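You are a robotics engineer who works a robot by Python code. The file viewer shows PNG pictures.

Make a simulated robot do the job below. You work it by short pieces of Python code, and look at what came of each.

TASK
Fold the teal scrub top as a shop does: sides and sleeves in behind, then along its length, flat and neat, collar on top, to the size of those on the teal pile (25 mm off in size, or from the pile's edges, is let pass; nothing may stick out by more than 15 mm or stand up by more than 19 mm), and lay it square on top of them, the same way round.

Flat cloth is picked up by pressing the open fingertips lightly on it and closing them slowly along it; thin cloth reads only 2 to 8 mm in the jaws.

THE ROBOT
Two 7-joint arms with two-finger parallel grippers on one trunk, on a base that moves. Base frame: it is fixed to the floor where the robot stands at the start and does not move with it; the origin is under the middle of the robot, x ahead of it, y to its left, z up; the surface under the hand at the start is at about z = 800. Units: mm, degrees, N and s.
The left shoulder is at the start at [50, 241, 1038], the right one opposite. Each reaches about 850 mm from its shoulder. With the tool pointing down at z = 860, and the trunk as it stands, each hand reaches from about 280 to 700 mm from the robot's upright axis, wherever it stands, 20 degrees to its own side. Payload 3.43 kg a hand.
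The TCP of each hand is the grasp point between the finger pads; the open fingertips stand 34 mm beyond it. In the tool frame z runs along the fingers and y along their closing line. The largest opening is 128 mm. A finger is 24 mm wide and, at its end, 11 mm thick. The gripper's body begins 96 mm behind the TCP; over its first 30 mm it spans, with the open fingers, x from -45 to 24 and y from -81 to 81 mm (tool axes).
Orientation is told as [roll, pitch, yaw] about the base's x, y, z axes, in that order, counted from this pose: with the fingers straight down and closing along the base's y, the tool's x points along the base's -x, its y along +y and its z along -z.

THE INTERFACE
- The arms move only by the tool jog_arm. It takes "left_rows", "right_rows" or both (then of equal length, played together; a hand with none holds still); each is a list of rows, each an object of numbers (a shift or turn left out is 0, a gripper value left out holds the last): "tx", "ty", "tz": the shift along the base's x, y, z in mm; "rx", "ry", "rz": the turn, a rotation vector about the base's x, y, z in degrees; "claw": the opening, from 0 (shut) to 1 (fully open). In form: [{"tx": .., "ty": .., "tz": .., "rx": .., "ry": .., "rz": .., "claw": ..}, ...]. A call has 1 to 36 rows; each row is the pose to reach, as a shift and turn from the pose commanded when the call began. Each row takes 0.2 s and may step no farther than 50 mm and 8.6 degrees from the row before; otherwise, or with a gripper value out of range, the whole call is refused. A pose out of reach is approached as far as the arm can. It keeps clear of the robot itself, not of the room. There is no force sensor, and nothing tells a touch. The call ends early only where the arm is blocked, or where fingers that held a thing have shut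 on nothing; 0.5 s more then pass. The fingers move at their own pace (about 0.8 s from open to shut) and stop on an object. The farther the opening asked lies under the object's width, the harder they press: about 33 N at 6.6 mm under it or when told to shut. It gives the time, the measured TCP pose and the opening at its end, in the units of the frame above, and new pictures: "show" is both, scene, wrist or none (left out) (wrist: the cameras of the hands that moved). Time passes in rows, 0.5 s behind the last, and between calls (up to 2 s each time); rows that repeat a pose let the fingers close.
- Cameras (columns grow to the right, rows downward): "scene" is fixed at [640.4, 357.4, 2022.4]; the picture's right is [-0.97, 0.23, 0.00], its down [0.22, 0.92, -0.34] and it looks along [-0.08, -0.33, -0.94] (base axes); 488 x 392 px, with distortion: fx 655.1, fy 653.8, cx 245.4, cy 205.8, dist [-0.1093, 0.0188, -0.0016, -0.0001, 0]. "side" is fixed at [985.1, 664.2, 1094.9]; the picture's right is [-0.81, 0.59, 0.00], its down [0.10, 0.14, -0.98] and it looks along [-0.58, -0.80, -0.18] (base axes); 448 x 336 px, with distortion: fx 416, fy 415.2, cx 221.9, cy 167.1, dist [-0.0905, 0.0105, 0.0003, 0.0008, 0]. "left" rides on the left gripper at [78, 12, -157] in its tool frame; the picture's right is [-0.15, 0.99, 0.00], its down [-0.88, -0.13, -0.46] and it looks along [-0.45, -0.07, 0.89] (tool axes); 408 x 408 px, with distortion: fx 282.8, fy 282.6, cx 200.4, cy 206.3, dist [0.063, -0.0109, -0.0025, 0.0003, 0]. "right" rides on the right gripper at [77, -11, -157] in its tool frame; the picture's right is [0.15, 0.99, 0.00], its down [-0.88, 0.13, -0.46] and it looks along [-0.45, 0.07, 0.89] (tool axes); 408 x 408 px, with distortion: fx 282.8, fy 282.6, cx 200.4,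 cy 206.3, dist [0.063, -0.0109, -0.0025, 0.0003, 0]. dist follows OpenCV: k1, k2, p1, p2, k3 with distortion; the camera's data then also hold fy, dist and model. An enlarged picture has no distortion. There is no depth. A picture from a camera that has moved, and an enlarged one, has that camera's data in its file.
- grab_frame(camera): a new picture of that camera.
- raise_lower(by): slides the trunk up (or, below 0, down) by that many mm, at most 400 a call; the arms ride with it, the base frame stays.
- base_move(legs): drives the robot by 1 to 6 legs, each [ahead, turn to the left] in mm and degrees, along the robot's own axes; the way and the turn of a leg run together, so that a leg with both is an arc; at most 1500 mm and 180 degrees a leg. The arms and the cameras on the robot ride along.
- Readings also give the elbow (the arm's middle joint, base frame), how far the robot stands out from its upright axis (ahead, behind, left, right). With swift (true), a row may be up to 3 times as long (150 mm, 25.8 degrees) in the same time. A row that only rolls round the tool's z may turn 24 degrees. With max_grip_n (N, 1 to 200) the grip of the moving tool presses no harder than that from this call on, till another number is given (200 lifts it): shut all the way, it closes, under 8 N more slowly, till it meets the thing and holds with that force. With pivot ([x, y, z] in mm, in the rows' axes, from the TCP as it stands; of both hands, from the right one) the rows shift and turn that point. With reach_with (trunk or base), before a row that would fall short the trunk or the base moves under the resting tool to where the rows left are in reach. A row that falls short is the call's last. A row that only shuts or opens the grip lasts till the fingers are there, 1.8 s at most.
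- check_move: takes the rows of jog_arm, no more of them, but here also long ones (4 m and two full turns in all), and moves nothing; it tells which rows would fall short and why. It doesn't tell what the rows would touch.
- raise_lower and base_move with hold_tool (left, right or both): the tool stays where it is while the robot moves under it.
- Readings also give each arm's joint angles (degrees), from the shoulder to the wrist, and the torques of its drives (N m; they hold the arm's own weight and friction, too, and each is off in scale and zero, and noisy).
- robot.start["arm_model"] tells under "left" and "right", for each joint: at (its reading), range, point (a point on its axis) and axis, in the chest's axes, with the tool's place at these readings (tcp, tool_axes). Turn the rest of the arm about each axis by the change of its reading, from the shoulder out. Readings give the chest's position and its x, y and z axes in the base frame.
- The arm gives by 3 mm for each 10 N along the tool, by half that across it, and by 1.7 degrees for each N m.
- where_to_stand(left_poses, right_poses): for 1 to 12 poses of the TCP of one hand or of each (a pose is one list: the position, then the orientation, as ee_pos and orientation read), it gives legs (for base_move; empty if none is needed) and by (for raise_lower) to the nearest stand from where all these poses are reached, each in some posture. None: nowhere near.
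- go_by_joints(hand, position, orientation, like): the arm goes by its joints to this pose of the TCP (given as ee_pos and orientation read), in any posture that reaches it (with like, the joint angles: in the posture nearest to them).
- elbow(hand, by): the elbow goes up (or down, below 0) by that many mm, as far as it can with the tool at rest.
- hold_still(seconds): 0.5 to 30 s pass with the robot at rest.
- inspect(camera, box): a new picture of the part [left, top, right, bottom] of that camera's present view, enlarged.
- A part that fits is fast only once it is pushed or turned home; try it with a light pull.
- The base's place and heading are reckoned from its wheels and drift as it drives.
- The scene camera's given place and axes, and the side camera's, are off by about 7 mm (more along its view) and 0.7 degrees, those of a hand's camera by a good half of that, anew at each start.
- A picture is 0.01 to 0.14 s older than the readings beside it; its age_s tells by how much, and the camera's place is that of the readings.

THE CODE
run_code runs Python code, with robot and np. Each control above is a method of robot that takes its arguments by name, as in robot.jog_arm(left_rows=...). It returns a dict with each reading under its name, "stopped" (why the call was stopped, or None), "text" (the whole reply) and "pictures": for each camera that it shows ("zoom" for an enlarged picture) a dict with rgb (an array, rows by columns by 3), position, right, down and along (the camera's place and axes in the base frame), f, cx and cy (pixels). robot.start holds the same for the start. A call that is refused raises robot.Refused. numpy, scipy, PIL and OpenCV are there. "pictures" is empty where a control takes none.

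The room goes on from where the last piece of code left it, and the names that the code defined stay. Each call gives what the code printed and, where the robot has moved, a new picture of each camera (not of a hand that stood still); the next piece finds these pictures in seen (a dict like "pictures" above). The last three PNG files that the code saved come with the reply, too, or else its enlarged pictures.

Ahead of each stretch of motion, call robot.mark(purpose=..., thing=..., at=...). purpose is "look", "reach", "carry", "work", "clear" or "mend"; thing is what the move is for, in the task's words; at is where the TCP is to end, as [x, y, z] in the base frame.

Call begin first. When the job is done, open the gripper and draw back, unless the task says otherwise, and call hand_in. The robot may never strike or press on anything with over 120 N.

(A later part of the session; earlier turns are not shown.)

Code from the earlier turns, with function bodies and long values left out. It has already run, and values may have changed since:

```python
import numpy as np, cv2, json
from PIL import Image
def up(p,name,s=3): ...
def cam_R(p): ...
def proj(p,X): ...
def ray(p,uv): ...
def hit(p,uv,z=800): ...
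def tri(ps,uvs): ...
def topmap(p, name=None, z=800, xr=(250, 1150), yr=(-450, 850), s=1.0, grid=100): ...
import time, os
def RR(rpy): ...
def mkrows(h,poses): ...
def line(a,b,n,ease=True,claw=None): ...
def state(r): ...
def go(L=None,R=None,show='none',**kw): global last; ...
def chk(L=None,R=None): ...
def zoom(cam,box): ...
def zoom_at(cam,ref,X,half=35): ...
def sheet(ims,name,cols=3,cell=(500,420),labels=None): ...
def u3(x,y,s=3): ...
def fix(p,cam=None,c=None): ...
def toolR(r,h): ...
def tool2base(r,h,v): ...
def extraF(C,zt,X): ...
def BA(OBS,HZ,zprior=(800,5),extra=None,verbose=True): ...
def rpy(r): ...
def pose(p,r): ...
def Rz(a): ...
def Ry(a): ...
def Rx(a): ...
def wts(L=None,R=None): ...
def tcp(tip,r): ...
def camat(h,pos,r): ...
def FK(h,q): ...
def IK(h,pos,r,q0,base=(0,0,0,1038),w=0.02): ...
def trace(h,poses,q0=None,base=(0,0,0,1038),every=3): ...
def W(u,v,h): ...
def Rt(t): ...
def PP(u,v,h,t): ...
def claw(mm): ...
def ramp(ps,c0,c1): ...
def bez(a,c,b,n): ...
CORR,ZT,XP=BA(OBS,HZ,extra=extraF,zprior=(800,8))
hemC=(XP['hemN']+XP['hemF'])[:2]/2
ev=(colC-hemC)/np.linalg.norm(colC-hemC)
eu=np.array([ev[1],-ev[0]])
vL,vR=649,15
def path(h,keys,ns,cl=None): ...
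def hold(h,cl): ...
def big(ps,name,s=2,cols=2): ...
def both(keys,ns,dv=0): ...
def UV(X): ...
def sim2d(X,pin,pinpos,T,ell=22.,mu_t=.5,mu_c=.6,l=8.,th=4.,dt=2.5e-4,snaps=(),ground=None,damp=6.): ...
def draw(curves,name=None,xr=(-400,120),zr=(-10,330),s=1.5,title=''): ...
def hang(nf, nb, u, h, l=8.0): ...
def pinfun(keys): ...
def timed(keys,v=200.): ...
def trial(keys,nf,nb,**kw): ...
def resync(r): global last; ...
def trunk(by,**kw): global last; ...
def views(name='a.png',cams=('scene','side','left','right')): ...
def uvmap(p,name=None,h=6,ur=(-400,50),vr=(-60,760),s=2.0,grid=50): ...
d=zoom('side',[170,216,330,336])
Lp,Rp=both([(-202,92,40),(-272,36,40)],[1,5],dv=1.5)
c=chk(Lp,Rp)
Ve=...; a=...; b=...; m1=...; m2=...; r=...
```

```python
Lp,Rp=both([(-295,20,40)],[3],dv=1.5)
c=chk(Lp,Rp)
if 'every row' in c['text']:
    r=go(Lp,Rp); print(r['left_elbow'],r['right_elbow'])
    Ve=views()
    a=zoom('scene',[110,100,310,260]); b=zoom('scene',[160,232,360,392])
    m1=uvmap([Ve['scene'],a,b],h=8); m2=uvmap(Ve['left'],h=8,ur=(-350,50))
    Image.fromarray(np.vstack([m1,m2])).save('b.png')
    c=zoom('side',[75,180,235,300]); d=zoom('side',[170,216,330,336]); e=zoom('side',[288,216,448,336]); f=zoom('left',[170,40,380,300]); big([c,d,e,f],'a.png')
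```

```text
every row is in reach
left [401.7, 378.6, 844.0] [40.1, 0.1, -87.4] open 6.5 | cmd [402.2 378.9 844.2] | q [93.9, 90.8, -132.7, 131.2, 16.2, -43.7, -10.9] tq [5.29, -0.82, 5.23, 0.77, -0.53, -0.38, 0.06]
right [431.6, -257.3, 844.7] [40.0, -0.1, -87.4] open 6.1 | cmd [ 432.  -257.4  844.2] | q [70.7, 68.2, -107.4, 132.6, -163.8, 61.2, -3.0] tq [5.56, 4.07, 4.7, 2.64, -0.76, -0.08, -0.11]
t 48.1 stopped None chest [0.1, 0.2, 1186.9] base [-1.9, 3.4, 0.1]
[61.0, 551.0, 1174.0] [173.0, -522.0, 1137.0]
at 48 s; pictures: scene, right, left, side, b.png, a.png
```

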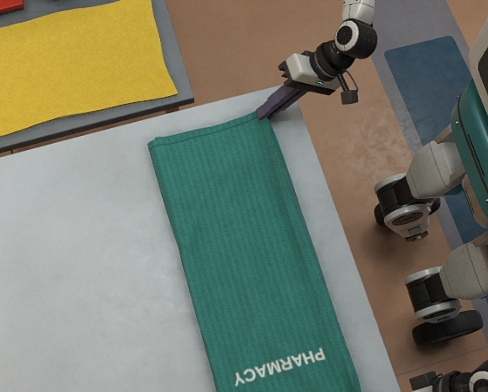

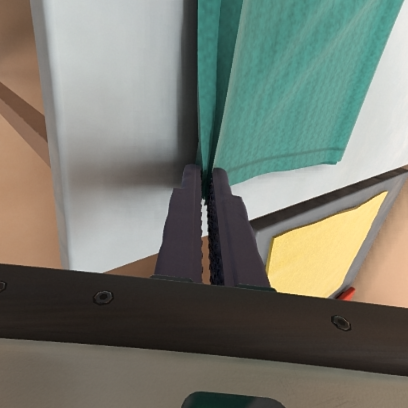

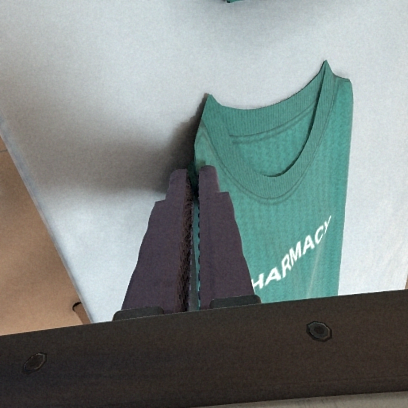

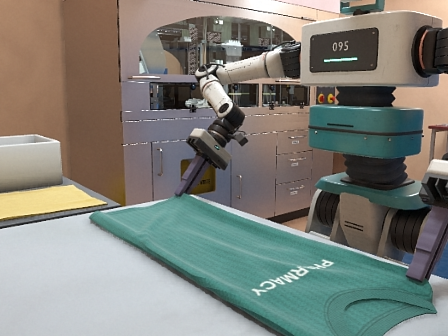

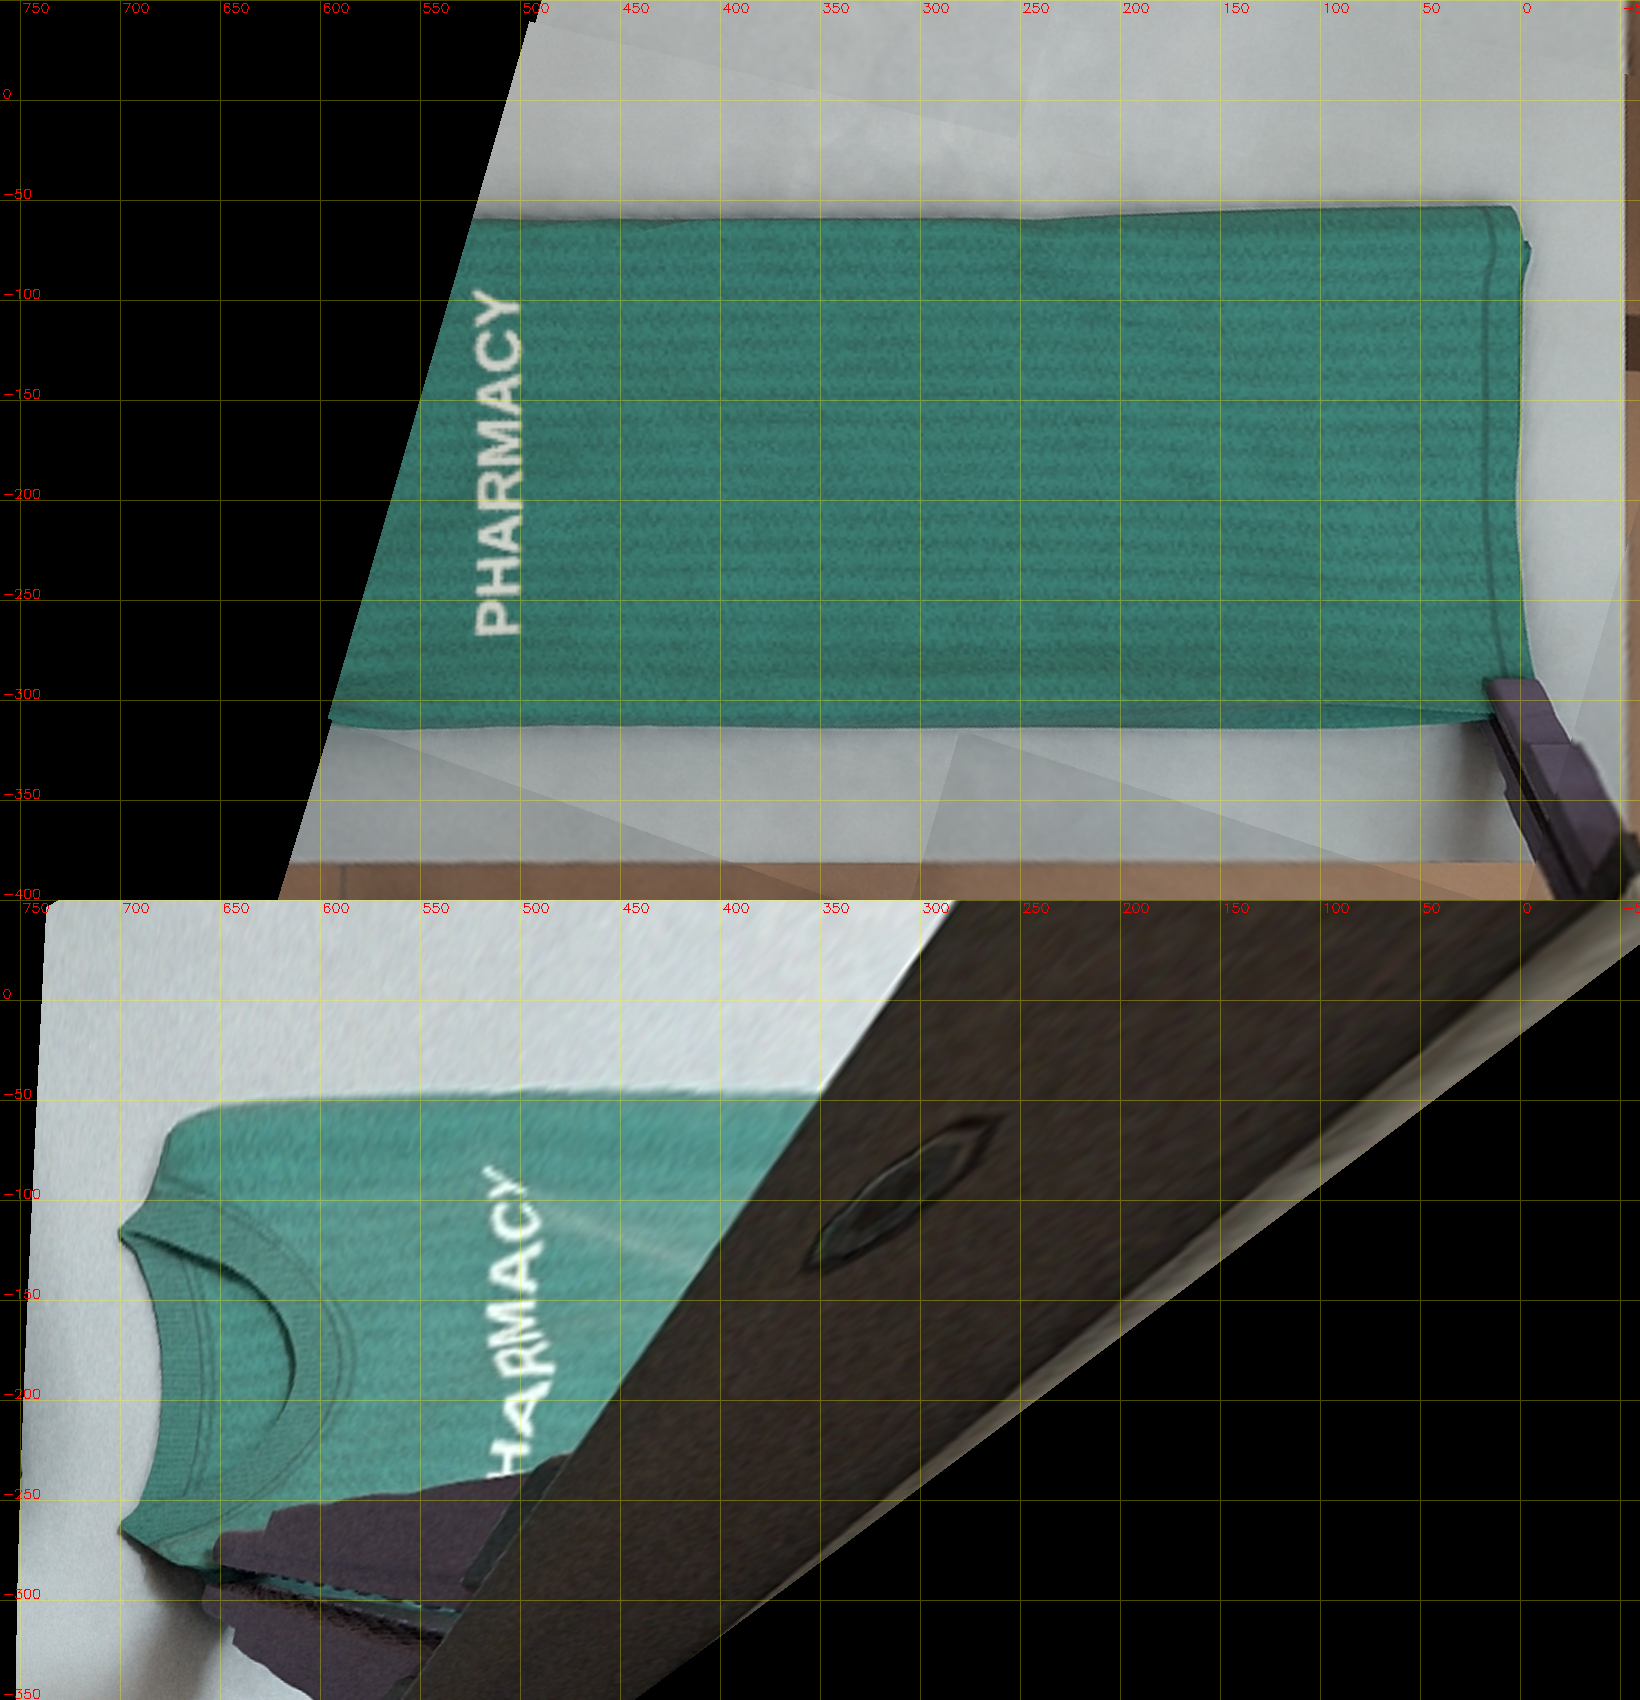

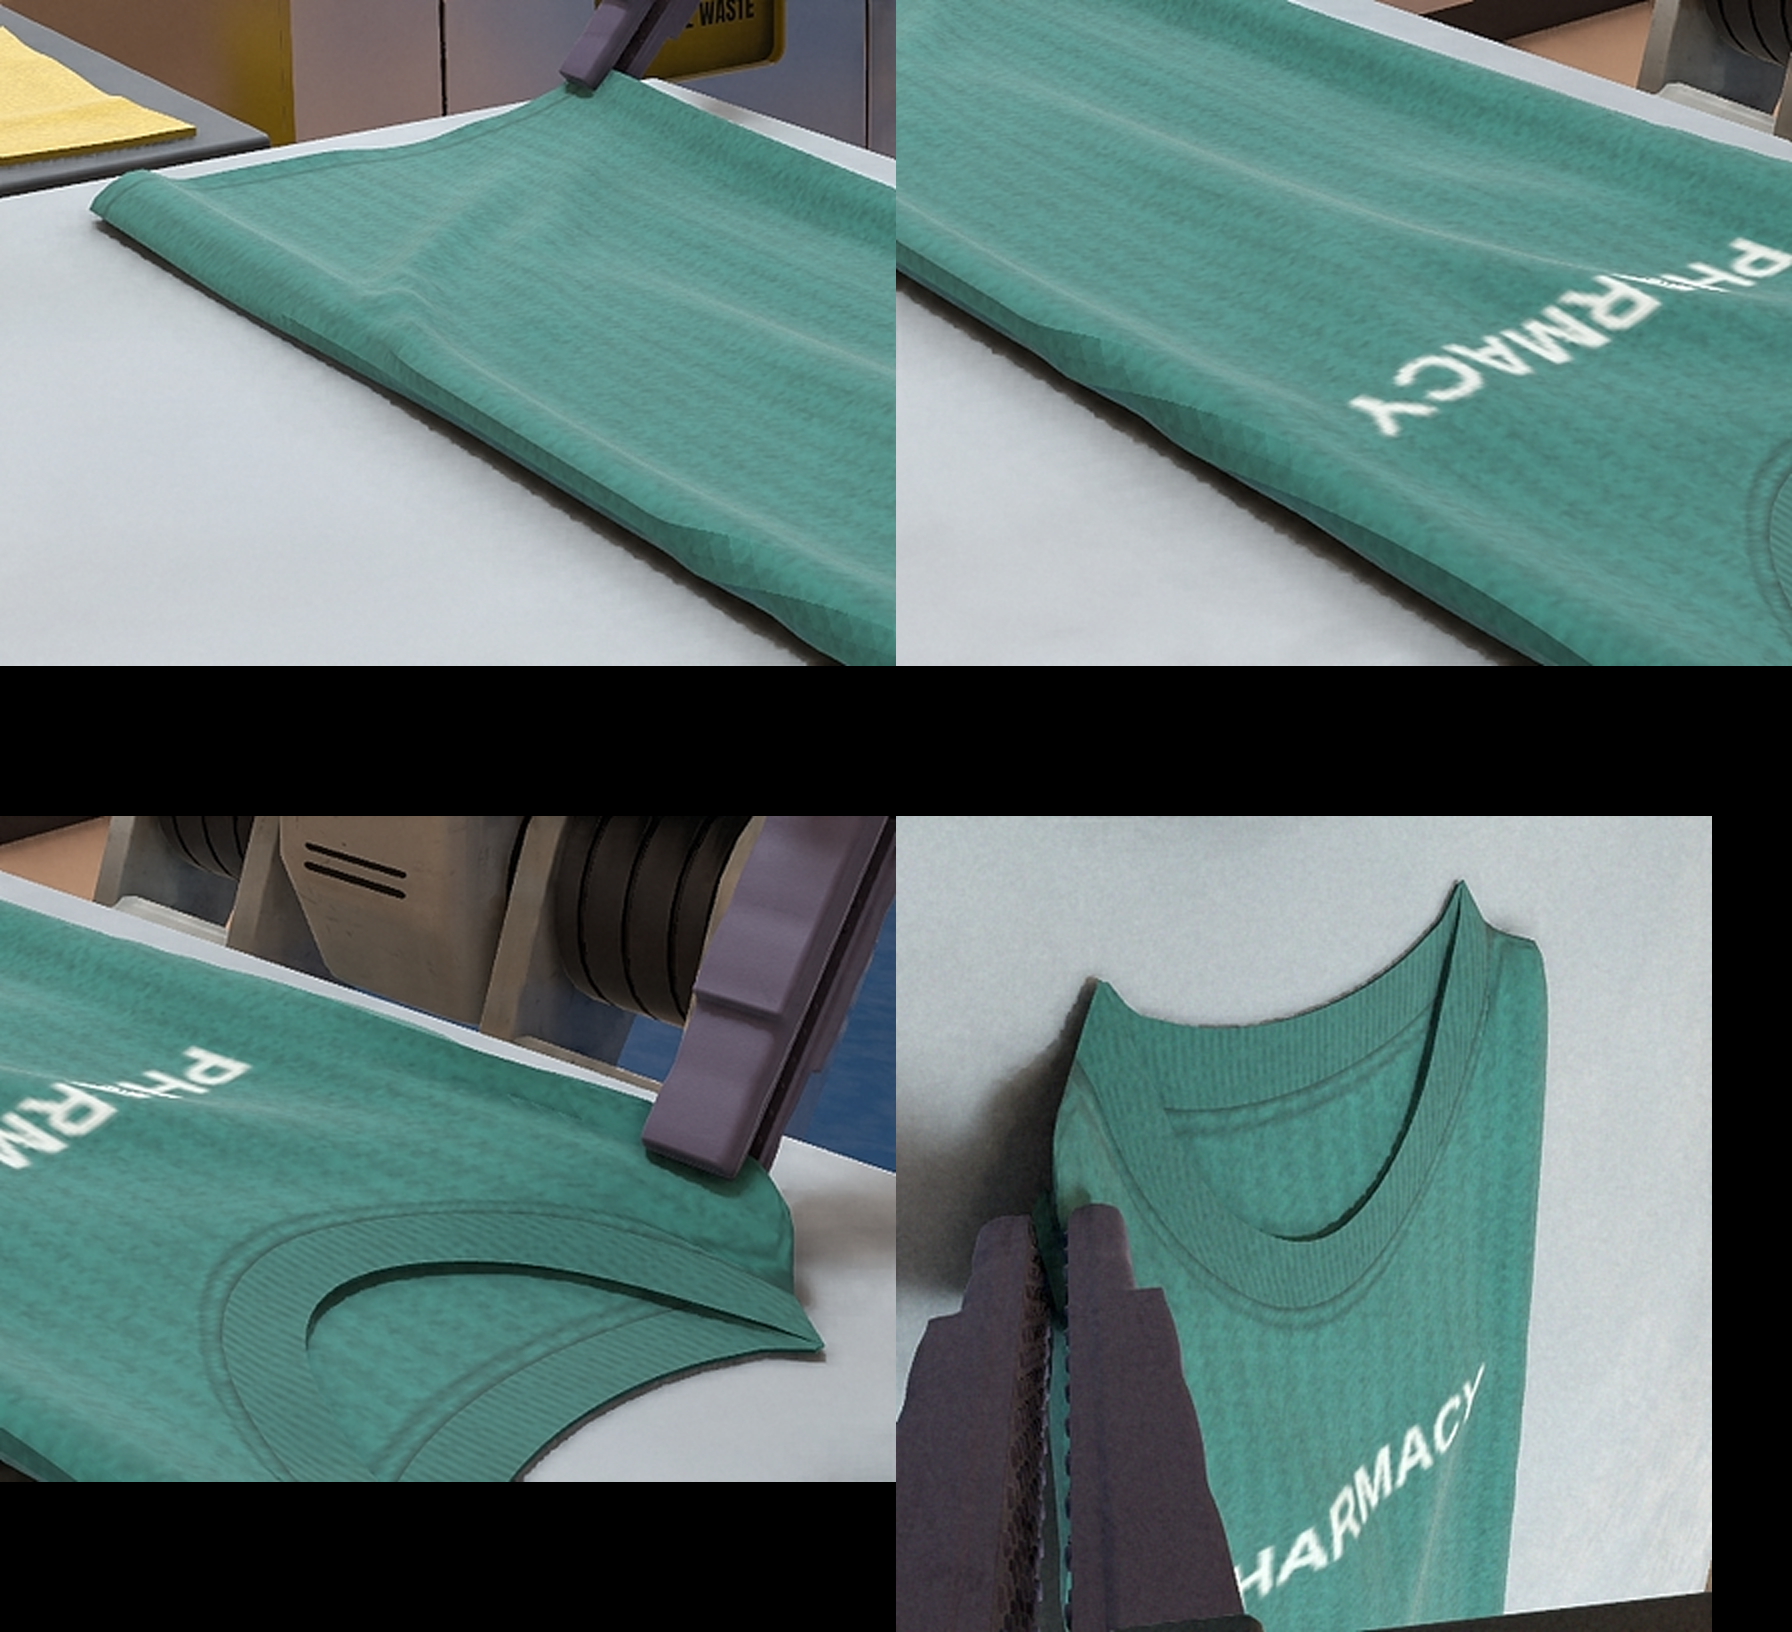

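```python
def simc(X,pin,pinpos,T,l=22.7,ell=13.,fr=0.5,mu_t=.4,mu_c=.6,th=3.5,dt=4e-4,snaps=(),wt=None,thp=None,damp=6.,rest=None,plast=0.):
    X=X.copy(); n=len(X); V=np.zeros_like(X); wt=np.ones(n) if wt is None else wt; m=(np.maximum(wt,.5)/9810.)[:,None]; k=60.; kb=ell**3/l/l; kc=25.; out=[]; snaps=list(snaps)
    rest=np.full(n-1,l) if rest is None else rest
    I,J=np.meshgrid(np.arange(n),np.arange(n-1),indexing='ij'); ok=(I<J)|(I>J+1); I=I[ok];J=J[ok]; prev=None; a0=np.zeros(n-2)
    for it in range(int(T/dt)):
        t=it*dt
        e=X[1:]-X[:-1]; L=np.sqrt((e*e).sum(1)); d=e/L[:,None]
        f=(k*(L-rest)+0.01*((V[1:]-V[:-1])*d).sum(1))[:,None]*d
        F=-damp*m*V; F[:,1]-=wt
        ang=np.arctan2(d[:-1,0]*d[1:,1]-d[:-1,1]*d[1:,0],(d[:-1]*d[1:]).sum(1))
        if prev is not None: ang=prev+(ang-prev+np.pi)%(2*np.pi)-np.pi
        prev=ang
        if thp is None: thp=ang.copy()
        thp=np.clip(thp,ang-fr/4,ang+fr/4)
        if plast: a0=np.clip(a0,ang-plast,ang+plast)
        M=np.r_[0,kb*(ang-a0+4*(ang-thp)),0]
        nn=np.stack([-d[:,1],d[:,0]],1); g=((M[1:]-M[:-1])/L)[:,None]*nn
        F[:-1]+=f-g; F[1:]+=g-f
        if it%15==0:
            s=np.clip(((X[I]-X[J])*d[J]).sum(1)/L[J],0,1); q=X[I]-X[J]-s[:,None]*e[J]; a=(q*q).sum(1)<(th+5)**2; I2,J2=I[a],J[a]
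        s=np.clip(((X[I2]-X[J2])*d[J2]).sum(1)/L[J2],0,1); q=X[I2]-X[J2]-s[:,None]*e[J2]; dist=np.sqrt((q*q).sum(1))+1e-9; a=dist<th
        i,j,s,nq=I2[a],J2[a],s[a],q[a]/dist[a,None]; N=kc*0.4*(th-dist[a])
        def add(G,fv):
            for c in(0,1): G[:,c]+=np.bincount(i,fv[:,c],n)-np.bincount(j,fv[:,c]*(1-s),n)-np.bincount(j+1,fv[:,c]*s,n)
        add(F,N[:,None]*nq)
        Ng=np.maximum(0,kc*(th/2-X[:,1])); F[:,1]+=Ng-0.03*V[:,1]*(Ng>0)
        V+=F*dt/m
        if len(i):
            tq=np.stack([-nq[:,1],nq[:,0]],1); vt=((V[i]-V[j]*(1-s)[:,None]-V[j+1]*s[:,None])*tq).sum(1)
            lim=mu_c*N*dt; G=np.zeros_like(V); add(G,-np.clip(vt*0.15/9810,-lim,lim)[:,None]*tq); V+=G/m
        lim=mu_t*Ng*dt/m[:,0]; V[:,0]-=np.clip(V[:,0],-lim,lim)
        pp=pinpos(t)
        if pp is not None: V[pin]=(pp-X[pin])/dt
        X+=V*dt
        if snaps and t>=snaps[0]: out.append(X.copy()); snaps.pop(0)
    return X,out
def trialc(keys,nf,nb,l=22.7,**kw):
    K=np.array(timed(keys),float); u,h=keys[0][:2]
    X=np.array([(u-1.9,h+3-l*i) for i in range(nf,-1,-1)]+[(u,h+3+l)]+[(u+1.9,h+3-l*i) for i in range(nb+1)],float); pin=np.arange(nf,nf+3); loc=X[pin]-[u,h]
    def f(t):
        if t>K[-1,0]: return None
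        u,h,a=[np.interp(t,K[:,0],K[:,i]) for i in(1,2,3)]; c,s=np.cos(np.radians(a)),np.sin(np.radians(a))
        return loc@np.array([[c,s],[-s,c]])+[u,h]
    X,o=simc(X,pin,f,K[-1,0]+.5,l=l,snaps=K[1:,0]-1e-3,**kw); return X,o
run1=[(-305,512,15),(-300,497,16),(-275,489,18),(-245,472,20),(-44,269,32),(-44,269,32),(-59,232,33),(-94,205,34),(-185,108,39),(-185,108,39),(-202,92,40),(-272,36,40),(-295,20,40),(-295,20,40)]
ims=[];t0=time.time()
for kw in (dict(ell=12,fr=.4,mu_c=.6,mu_t=.4),dict(ell=15,fr=.6,mu_c=.8,mu_t=.4),dict(ell=17,fr=.3,mu_c=.6,mu_t=.4,plast=1.2)):
  for nf,nb in((4,16),(9,21)):
    X,o=trialc(run1,nf,nb,**kw); print(kw,nf,[(round(q[:,0].max()),round(q[nf+18,0])) for q in(o[4],o[8],o[10],o[12])]); ims.append(draw([o[8],o[10],X],title=str(kw),xr=(-350,20),zr=(-5,130),s=2.4))
sheet(ims,'a.png',cols=2,cell=(890,330)); print(time.time()-t0)
```

```text
{'ell': 12, 'fr': 0.4, 'mu_c': 0.6, 'mu_t': 0.4} 4 [(-44, -165), (-30, -166), (-54, -189), (-74, -210)]
{'ell': 12, 'fr': 0.4, 'mu_c': 0.6, 'mu_t': 0.4} 9 [(-44, -187), (-29, -188), (-52, -188), (-79, -195)]
{'ell': 15, 'fr': 0.6, 'mu_c': 0.8, 'mu_t': 0.4} 4 [(-44, -165), (-30, -166), (-54, -189), (-74, -210)]
{'ell': 15, 'fr': 0.6, 'mu_c': 0.8, 'mu_t': 0.4} 9 [(-44, -187), (-29, -188), (-52, -188), (-72, -206)]
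{'ell': 17, 'fr': 0.3, 'mu_c': 0.6, 'mu_t': 0.4, 'plast': 1.2} 4 [(-43, -165), (-30, -166), (-54, -189), (-74, -210)]
{'ell': 17, 'fr': 0.3, 'mu_c': 0.6, 'mu_t': 0.4, 'plast': 1.2} 9 [(-44, -188), (-30, -188), (-53, -189), (-72, -206)]
11.099952936172485
at 48 s; pictures: a.png
```

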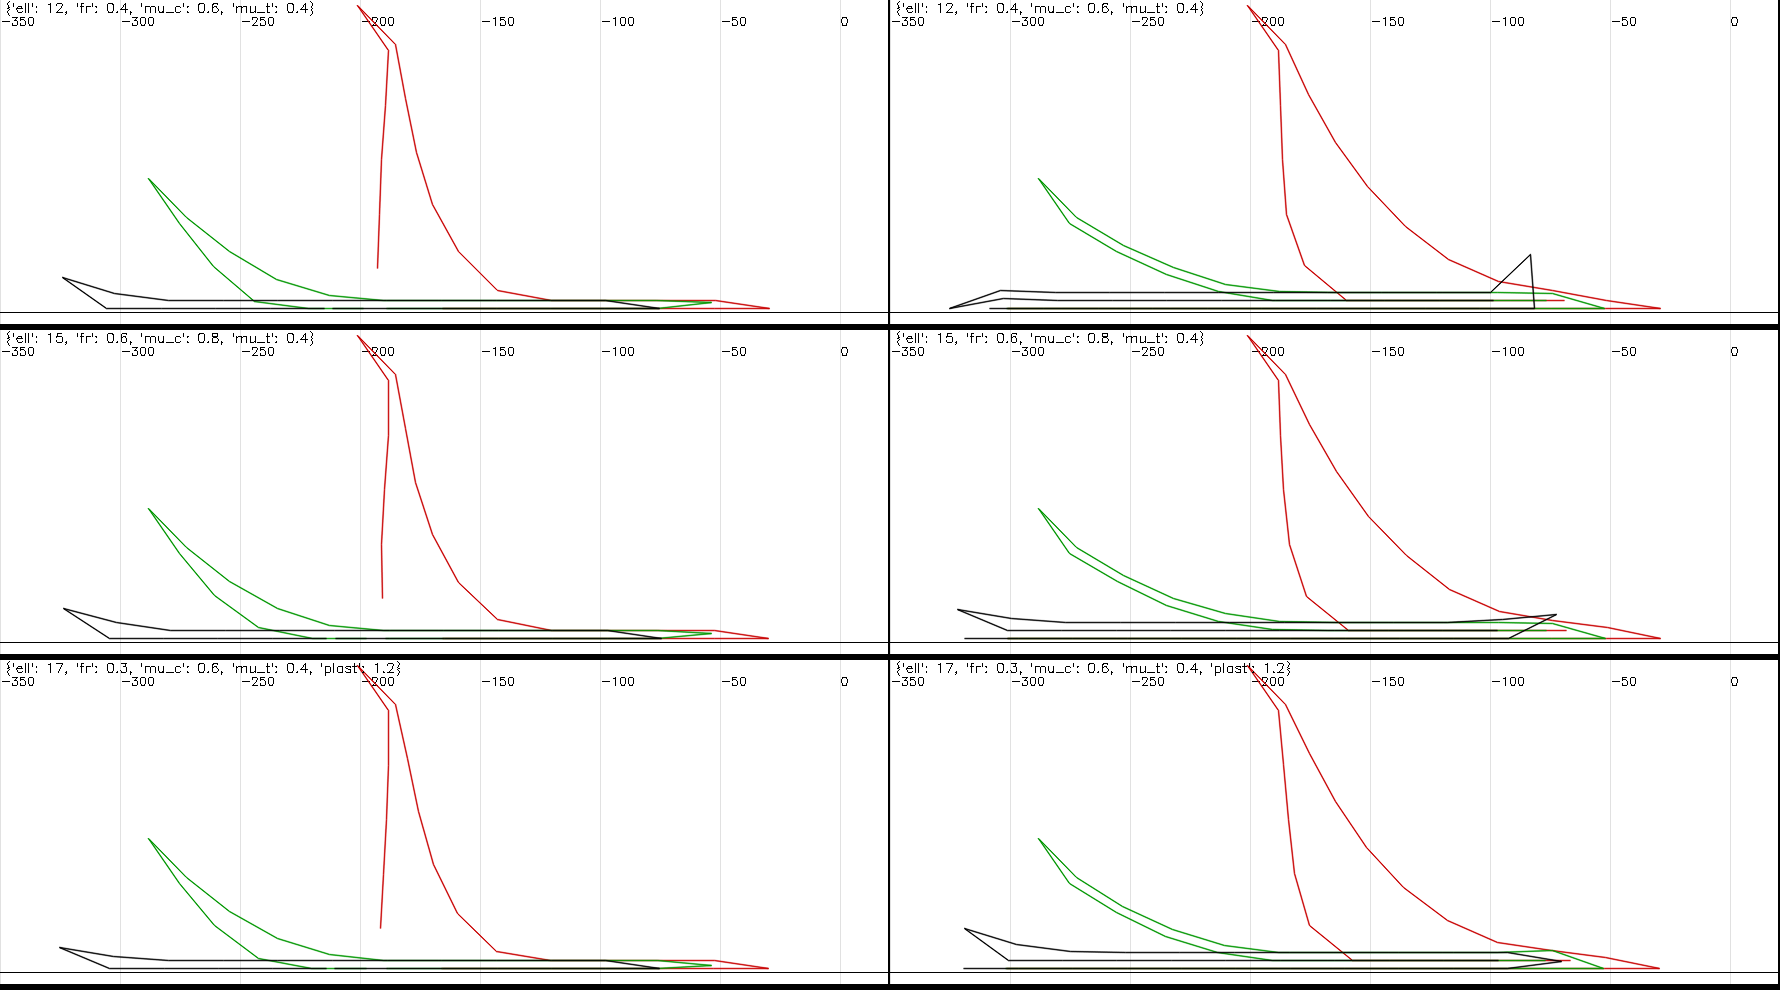

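```python
from scipy.ndimage import gaussian_filter, median_filter
def tiles(cam,box,n,m,ov=6):
    l,t,r,b=box; w=(r-l)/n; h=(b-t)/m; H_,W_={'scene':(392,488),'side':(336,448)}.get(cam,(408,408))
    return [zoom(cam,[max(0,l+i*w-ov),max(0,t+j*h-ov),min(W_,l+(i+1)*w+ov),min(H_,t+(j+1)*h+ov)]) for i in range(n) for j in range(m)]
def warp(ps,X):
    im=np.full(X.shape[:2],np.nan,np.float32)
    for q in ps:
        if 'g' not in q:
            g=np.log(q['rgb'][...,1].astype(np.float32)+5); q['g']=g-cv2.GaussianBlur(g,(0,0),14)
        uv=proj(fix(q),X).astype(np.float32); H_,W_=q['g'].shape; ok=(uv[...,0]>6)&(uv[...,1]>6)&(uv[...,0]<W_-7)&(uv[...,1]<H_-7)
        if ok.any(): im[ok]=cv2.remap(q['g'],uv[...,0],uv[...,1],cv2.INTER_LINEAR)[ok]
    return im
def sweep(A,B,XY,hs,sig=5,pre=1.2,hp=5):
    cs=[]
    for h in hs:
        X=np.concatenate([XY,np.full(XY.shape[:2]+(1,),ZT+h)],-1); a=warp(A,X); b=warp(B,X); bad=np.isnan(a)|np.isnan(b)
        a=np.nan_to_num(a); b=np.nan_to_num(b); G=lambda z,s: cv2.GaussianBlur(z,(0,0),s)
        a=G(a,pre)-G(a,hp); b=G(b,pre)-G(b,hp); a=np.clip(a,-.04,.04); b=np.clip(b,-.04,.04)
        c=G(a*b,sig)/np.sqrt(G(a*a,sig)*G(b*b,sig)+1e-12); c[bad]=-1; cs.append(c)
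    cs=np.array(cs); return np.array(hs)[cs.argmax(0)],cs.max(0),cs
def uvgrid(ur,vr):
    Vv,Uu=np.meshgrid(np.arange(vr[1],vr[0],-1.),np.arange(ur[1],ur[0],-1.)); return hemC+Uu[...,None]*eu+Vv[...,None]*ev
def showH(H,C,name,lo=0,hi=35,thr=.3,s=2):
    im=cv2.applyColorMap(np.clip((H-lo)/(hi-lo)*255,0,255).astype(np.uint8),cv2.COLORMAP_TURBO)[...,::-1].copy(); im[C<thr]=0
    im=cv2.resize(im,None,fx=s,fy=s,interpolation=cv2.INTER_NEAREST)
    bar=cv2.applyColorMap(np.tile(np.linspace(0,255,im.shape[1]).astype(np.uint8),(30,1)),cv2.COLORMAP_TURBO)[...,::-1].copy()
    for z in range(int(lo),int(hi),5): cv2.putText(bar,str(z),(int((z-lo)/(hi-lo)*im.shape[1]),20),0,.5,(255,255,255),1)
    im=np.vstack([im,bar]); 
    if name: Image.fromarray(im).save(name)
    return im
TA=tiles('scene',(140,100,370,392),3,4); TB=tiles('side',(85,185,445,336),5,3)
XY=uvgrid((-330,-40),(-20,600)); H,C,cs=sweep(TA,TB,XY,np.arange(0,36,.5)); showH(H,C,'a.png');
for v in(40,150,300,400,480,530):
    j=600-v; prof=cs[:,:,j-12:j+12].mean(2); print(v,[(float(prof[:,i].argmax()/2)) for i in range(20,275,10)])
```

```text
40 [1.5, 0.0, 17.5, 8.5, 9.0, 9.5, 9.5, 9.0, 9.0, 9.5, 0.0, 0.0, 0.0, 7.5, 7.5, 8.0, 9.0, 10.5, 11.5, 13.0, 14.5, 16.5, 18.0, 22.5, 30.0, 30.0]
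150 [18.0, 27.0, 27.0, 9.0, 35.0, 34.5, 34.5, 34.0, 0.0, 10.0, 9.5, 27.0, 27.0, 35.0, 35.5, 35.0, 7.0, 17.5, 9.5, 10.0, 10.0, 1.5, 35.0, 5.5, 21.5, 21.5]
300 [2.5, 3.5, 27.0, 18.0, 9.0, 9.0, 9.0, 9.0, 9.0, 9.5, 0.0, 12.0, 29.5, 31.5, 32.0, 24.5, 8.0, 9.0, 9.5, 9.0, 9.0, 9.5, 31.5, 32.0, 26.5, 19.0]
400 [14.0, 26.5, 27.0, 27.0, 9.0, 9.0, 9.0, 10.0, 33.0, 34.0, 18.5, 20.0, 30.5, 31.5, 32.0, 31.5, 12.5, 24.5, 25.0, 5.5, 10.5, 11.5, 32.5, 33.0, 35.5, 21.0]
480 [3.0, 28.0, 19.5, 19.5, 11.5, 12.0, 13.5, 17.0, 18.5, 18.0, 17.5, 17.0, 20.5, 34.5, 35.0, 35.0, 20.0, 13.0, 13.0, 13.5, 14.0, 17.5, 23.0, 1.0, 30.5, 25.0]
530 [15.5, 24.5, 16.0, 15.0, 15.0, 15.5, 16.5, 16.0, 15.5, 14.5, 13.5, 13.5, 13.5, 15.5, 16.5, 19.0, 18.5, 34.5, 13.0, 13.5, 15.0, 17.0, 22.5, 16.5, 35.5, 27.0]
at 48 s; pictures: a.png
```

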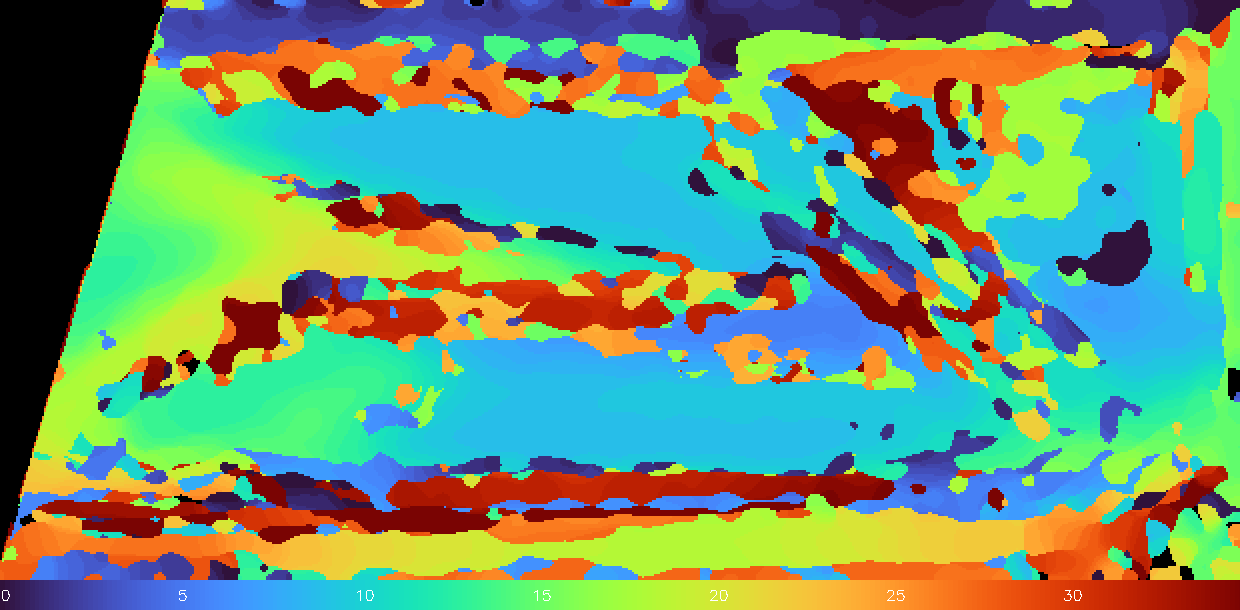

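```python
def evalp(ret,dh,nf,nb,**kw):
    # ret: list of (du from B, h, tilt); model B sits at -52 after the first sweep
    first=[(-305,512,15),(-300,497,16),(-275,489,18),(-245,472,20),(-44,269,32)]
    keys=first+[(-52+a,b+(dh if b>60 else 0),c) for a,b,c in ret]; keys.append(keys[-1])
    X,o=trialc(keys,nf,nb,**kw); k=int(X[:,0].argmax())-(nf+2)
    return X,o,'fold node %d top %.0f far %.0f nearEnd-far %.0f'%(k,X[nf+4:,1].max(),X[:,0].max(),X[0,0]-X[:,0].max())
ret=[(12,254,32),(-35,252,32),(-72,248,32),(-74,228,33),(-62,205,34),(-172,95,40),(-245,32,40),(-258,19,40)]
ims=[]
for kw in (dict(ell=13,fr=.4,mu_c=.6,mu_t=.4),dict(ell=18,fr=.6,mu_c=.6,mu_t=.4)):
  for dh in (-12,0,10):
    for nf,nb in((4,16),(9,21)):
        X,o,s=evalp(ret,dh,nf,nb,**kw); print(kw,dh,nf,s); ims.append(draw([o[6],o[8],o[9],X],title=str(kw)+str(dh),xr=(-360,0),zr=(-5,270),s=1.25))
sheet(ims,'a.png',cols=4,cell=(455,350))
```

```text
{'ell': 13, 'fr': 0.4, 'mu_c': 0.6, 'mu_t': 0.4} -12 4 fold node 11 top 5 far -68 nearEnd-far -161
{'ell': 13, 'fr': 0.4, 'mu_c': 0.6, 'mu_t': 0.4} -12 9 fold node 11 top 23 far -95 nearEnd-far -109
{'ell': 13, 'fr': 0.4, 'mu_c': 0.6, 'mu_t': 0.4} 0 4 fold node 11 top 5 far -67 nearEnd-far -166
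{'ell': 13, 'fr': 0.4, 'mu_c': 0.6, 'mu_t': 0.4} 0 9 fold node 11 top 18 far -74 nearEnd-far -85
{'ell': 13, 'fr': 0.4, 'mu_c': 0.6, 'mu_t': 0.4} 10 4 fold node 11 top 6 far -67 nearEnd-far -178
{'ell': 13, 'fr': 0.4, 'mu_c': 0.6, 'mu_t': 0.4} 10 9 fold node 11 top 30 far -75 nearEnd-far -112
{'ell': 18, 'fr': 0.6, 'mu_c': 0.6, 'mu_t': 0.4} -12 4 fold node 11 top 6 far -66 nearEnd-far -161
{'ell': 18, 'fr': 0.6, 'mu_c': 0.6, 'mu_t': 0.4} -12 9 fold node 11 top 29 far -79 nearEnd-far -55
{'ell': 18, 'fr': 0.6, 'mu_c': 0.6, 'mu_t': 0.4} 0 4 fold node 11 top 7 far -66 nearEnd-far -164
{'ell': 18, 'fr': 0.6, 'mu_c': 0.6, 'mu_t': 0.4} 0 9 fold node 11 top 16 far -75 nearEnd-far -83
{'ell': 18, 'fr': 0.6, 'mu_c': 0.6, 'mu_t': 0.4} 10 4 fold node 11 top 7 far -65 nearEnd-far -172
{'ell': 18, 'fr': 0.6, 'mu_c': 0.6, 'mu_t': 0.4} 10 9 fold node 11 top 17 far -75 nearEnd-far -83
at 48 s; pictures: a.png
```

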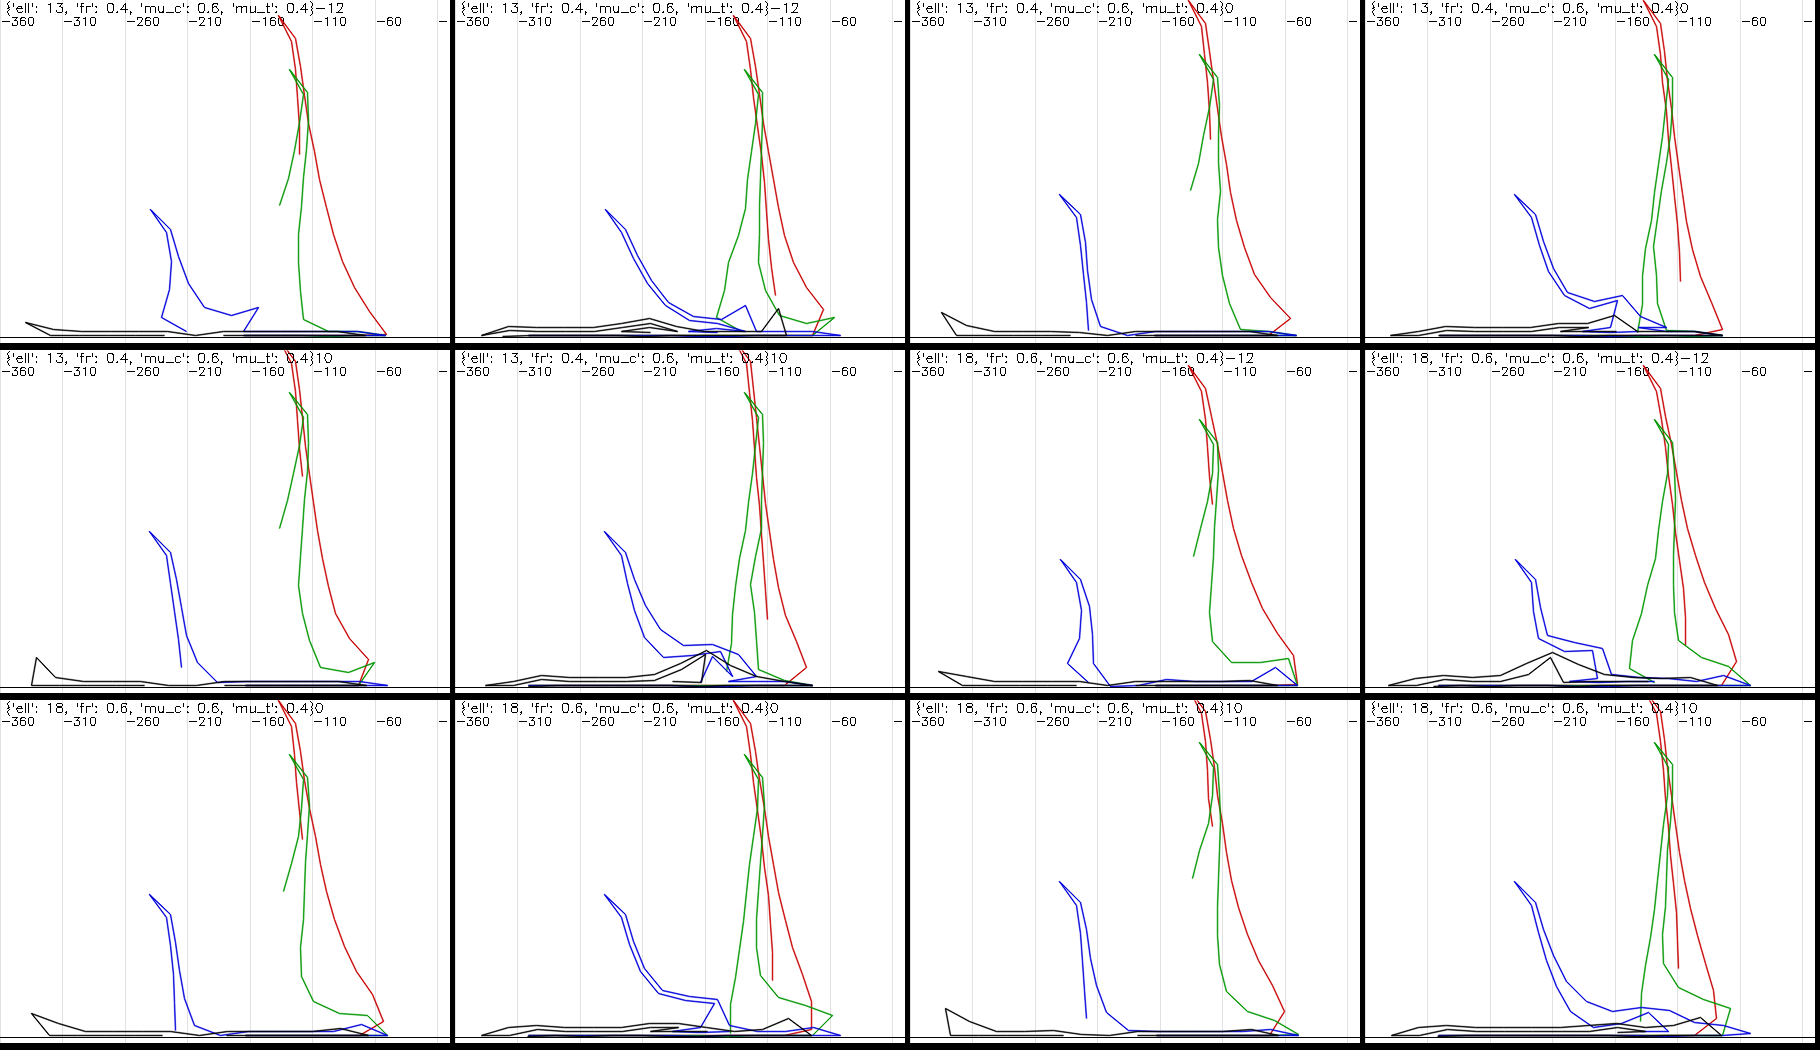

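```python
def timed(keys,v=200.):
    out=[];t=0
    for i,k in enumerate(keys):
        if i: t+=max(np.hypot(k[0]-keys[i-1][0],k[1]-keys[i-1][1])/(v if i<5 else 110.),0.4 if k[:2]==keys[i-1][:2] else 0)
        out.append((t,)+tuple(k))
    return out
cands={'back':[(12,254,32),(-35,252,32),(-70,248,32),(-50,235,33),(-30,228,34),(-30,228,34),(-60,208,34),(-172,97,40),(-245,32,40),(-258,19,40)],
       'mid':[(12,256,32),(-30,255,32),(-50,250,32),(-48,240,33),(-45,228,34),(-45,228,34),(-75,208,34),(-178,97,40),(-250,32,40),(-262,19,40)]}
ims=[]
for nm,ret in cands.items():
 for kw in (dict(ell=13,fr=.4,mu_c=.6,mu_t=.4),dict(ell=18,fr=.6,mu_c=.6,mu_t=.4)):
  for dh in (-10,3):
    for nf,nb in((4,16),(10,21)):
        X,o,s=evalp(ret,dh,nf,nb,**kw); print(nm,kw,dh,nf,s); ims.append(draw([o[6],o[9],o[10],o[11],X],title=nm+str(kw['ell'])+' '+str(dh),xr=(-360,0),zr=(-5,270),s=1.25))
sheet(ims,'a.png',cols=4,cell=(455,350))
```

```text
back {'ell': 13, 'fr': 0.4, 'mu_c': 0.6, 'mu_t': 0.4} -10 4 fold node 11 top 5 far -65 nearEnd-far -163
back {'ell': 13, 'fr': 0.4, 'mu_c': 0.6, 'mu_t': 0.4} -10 10 fold node 10 top 23 far -93 nearEnd-far -87
back {'ell': 13, 'fr': 0.4, 'mu_c': 0.6, 'mu_t': 0.4} 3 4 fold node 11 top 7 far -65 nearEnd-far -174
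back {'ell': 13, 'fr': 0.4, 'mu_c': 0.6, 'mu_t': 0.4} 3 10 fold node 11 top 17 far -74 nearEnd-far -62
back {'ell': 18, 'fr': 0.6, 'mu_c': 0.6, 'mu_t': 0.4} -10 4 fold node 11 top 6 far -66 nearEnd-far -162
back {'ell': 18, 'fr': 0.6, 'mu_c': 0.6, 'mu_t': 0.4} -10 10 fold node 11 top 17 far -75 nearEnd-far -105
back {'ell': 18, 'fr': 0.6, 'mu_c': 0.6, 'mu_t': 0.4} 3 4 fold node 11 top 7 far -64 nearEnd-far -166
back {'ell': 18, 'fr': 0.6, 'mu_c': 0.6, 'mu_t': 0.4} 3 10 fold node 11 top 16 far -74 nearEnd-far -16
mid {'ell': 13, 'fr': 0.4, 'mu_c': 0.6, 'mu_t': 0.4} -10 4 fold node 11 top 5 far -69 nearEnd-far -164
mid {'ell': 13, 'fr': 0.4, 'mu_c': 0.6, 'mu_t': 0.4} -10 10 fold node 11 top 17 far -75 nearEnd-far -26
mid {'ell': 13, 'fr': 0.4, 'mu_c': 0.6, 'mu_t': 0.4} 3 4 fold node 11 top 7 far -69 nearEnd-far -173
mid {'ell': 13, 'fr': 0.4, 'mu_c': 0.6, 'mu_t': 0.4} 3 10 fold node 11 top 12 far -75 nearEnd-far -65
mid {'ell': 18, 'fr': 0.6, 'mu_c': 0.6, 'mu_t': 0.4} -10 4 fold node 11 top 18 far -82 nearEnd-far -149
mid {'ell': 18, 'fr': 0.6, 'mu_c': 0.6, 'mu_t': 0.4} -10 10 fold node 11 top 15 far -74 nearEnd-far -24
mid {'ell': 18, 'fr': 0.6, 'mu_c': 0.6, 'mu_t': 0.4} 3 4 fold node 11 top 7 far -67 nearEnd-far -168
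mid {'ell': 18, 'fr': 0.6, 'mu_c': 0.6, 'mu_t': 0.4} 3 10 fold node 11 top 12 far -73 nearEnd-far -66
at 48 s; pictures: a.png
```

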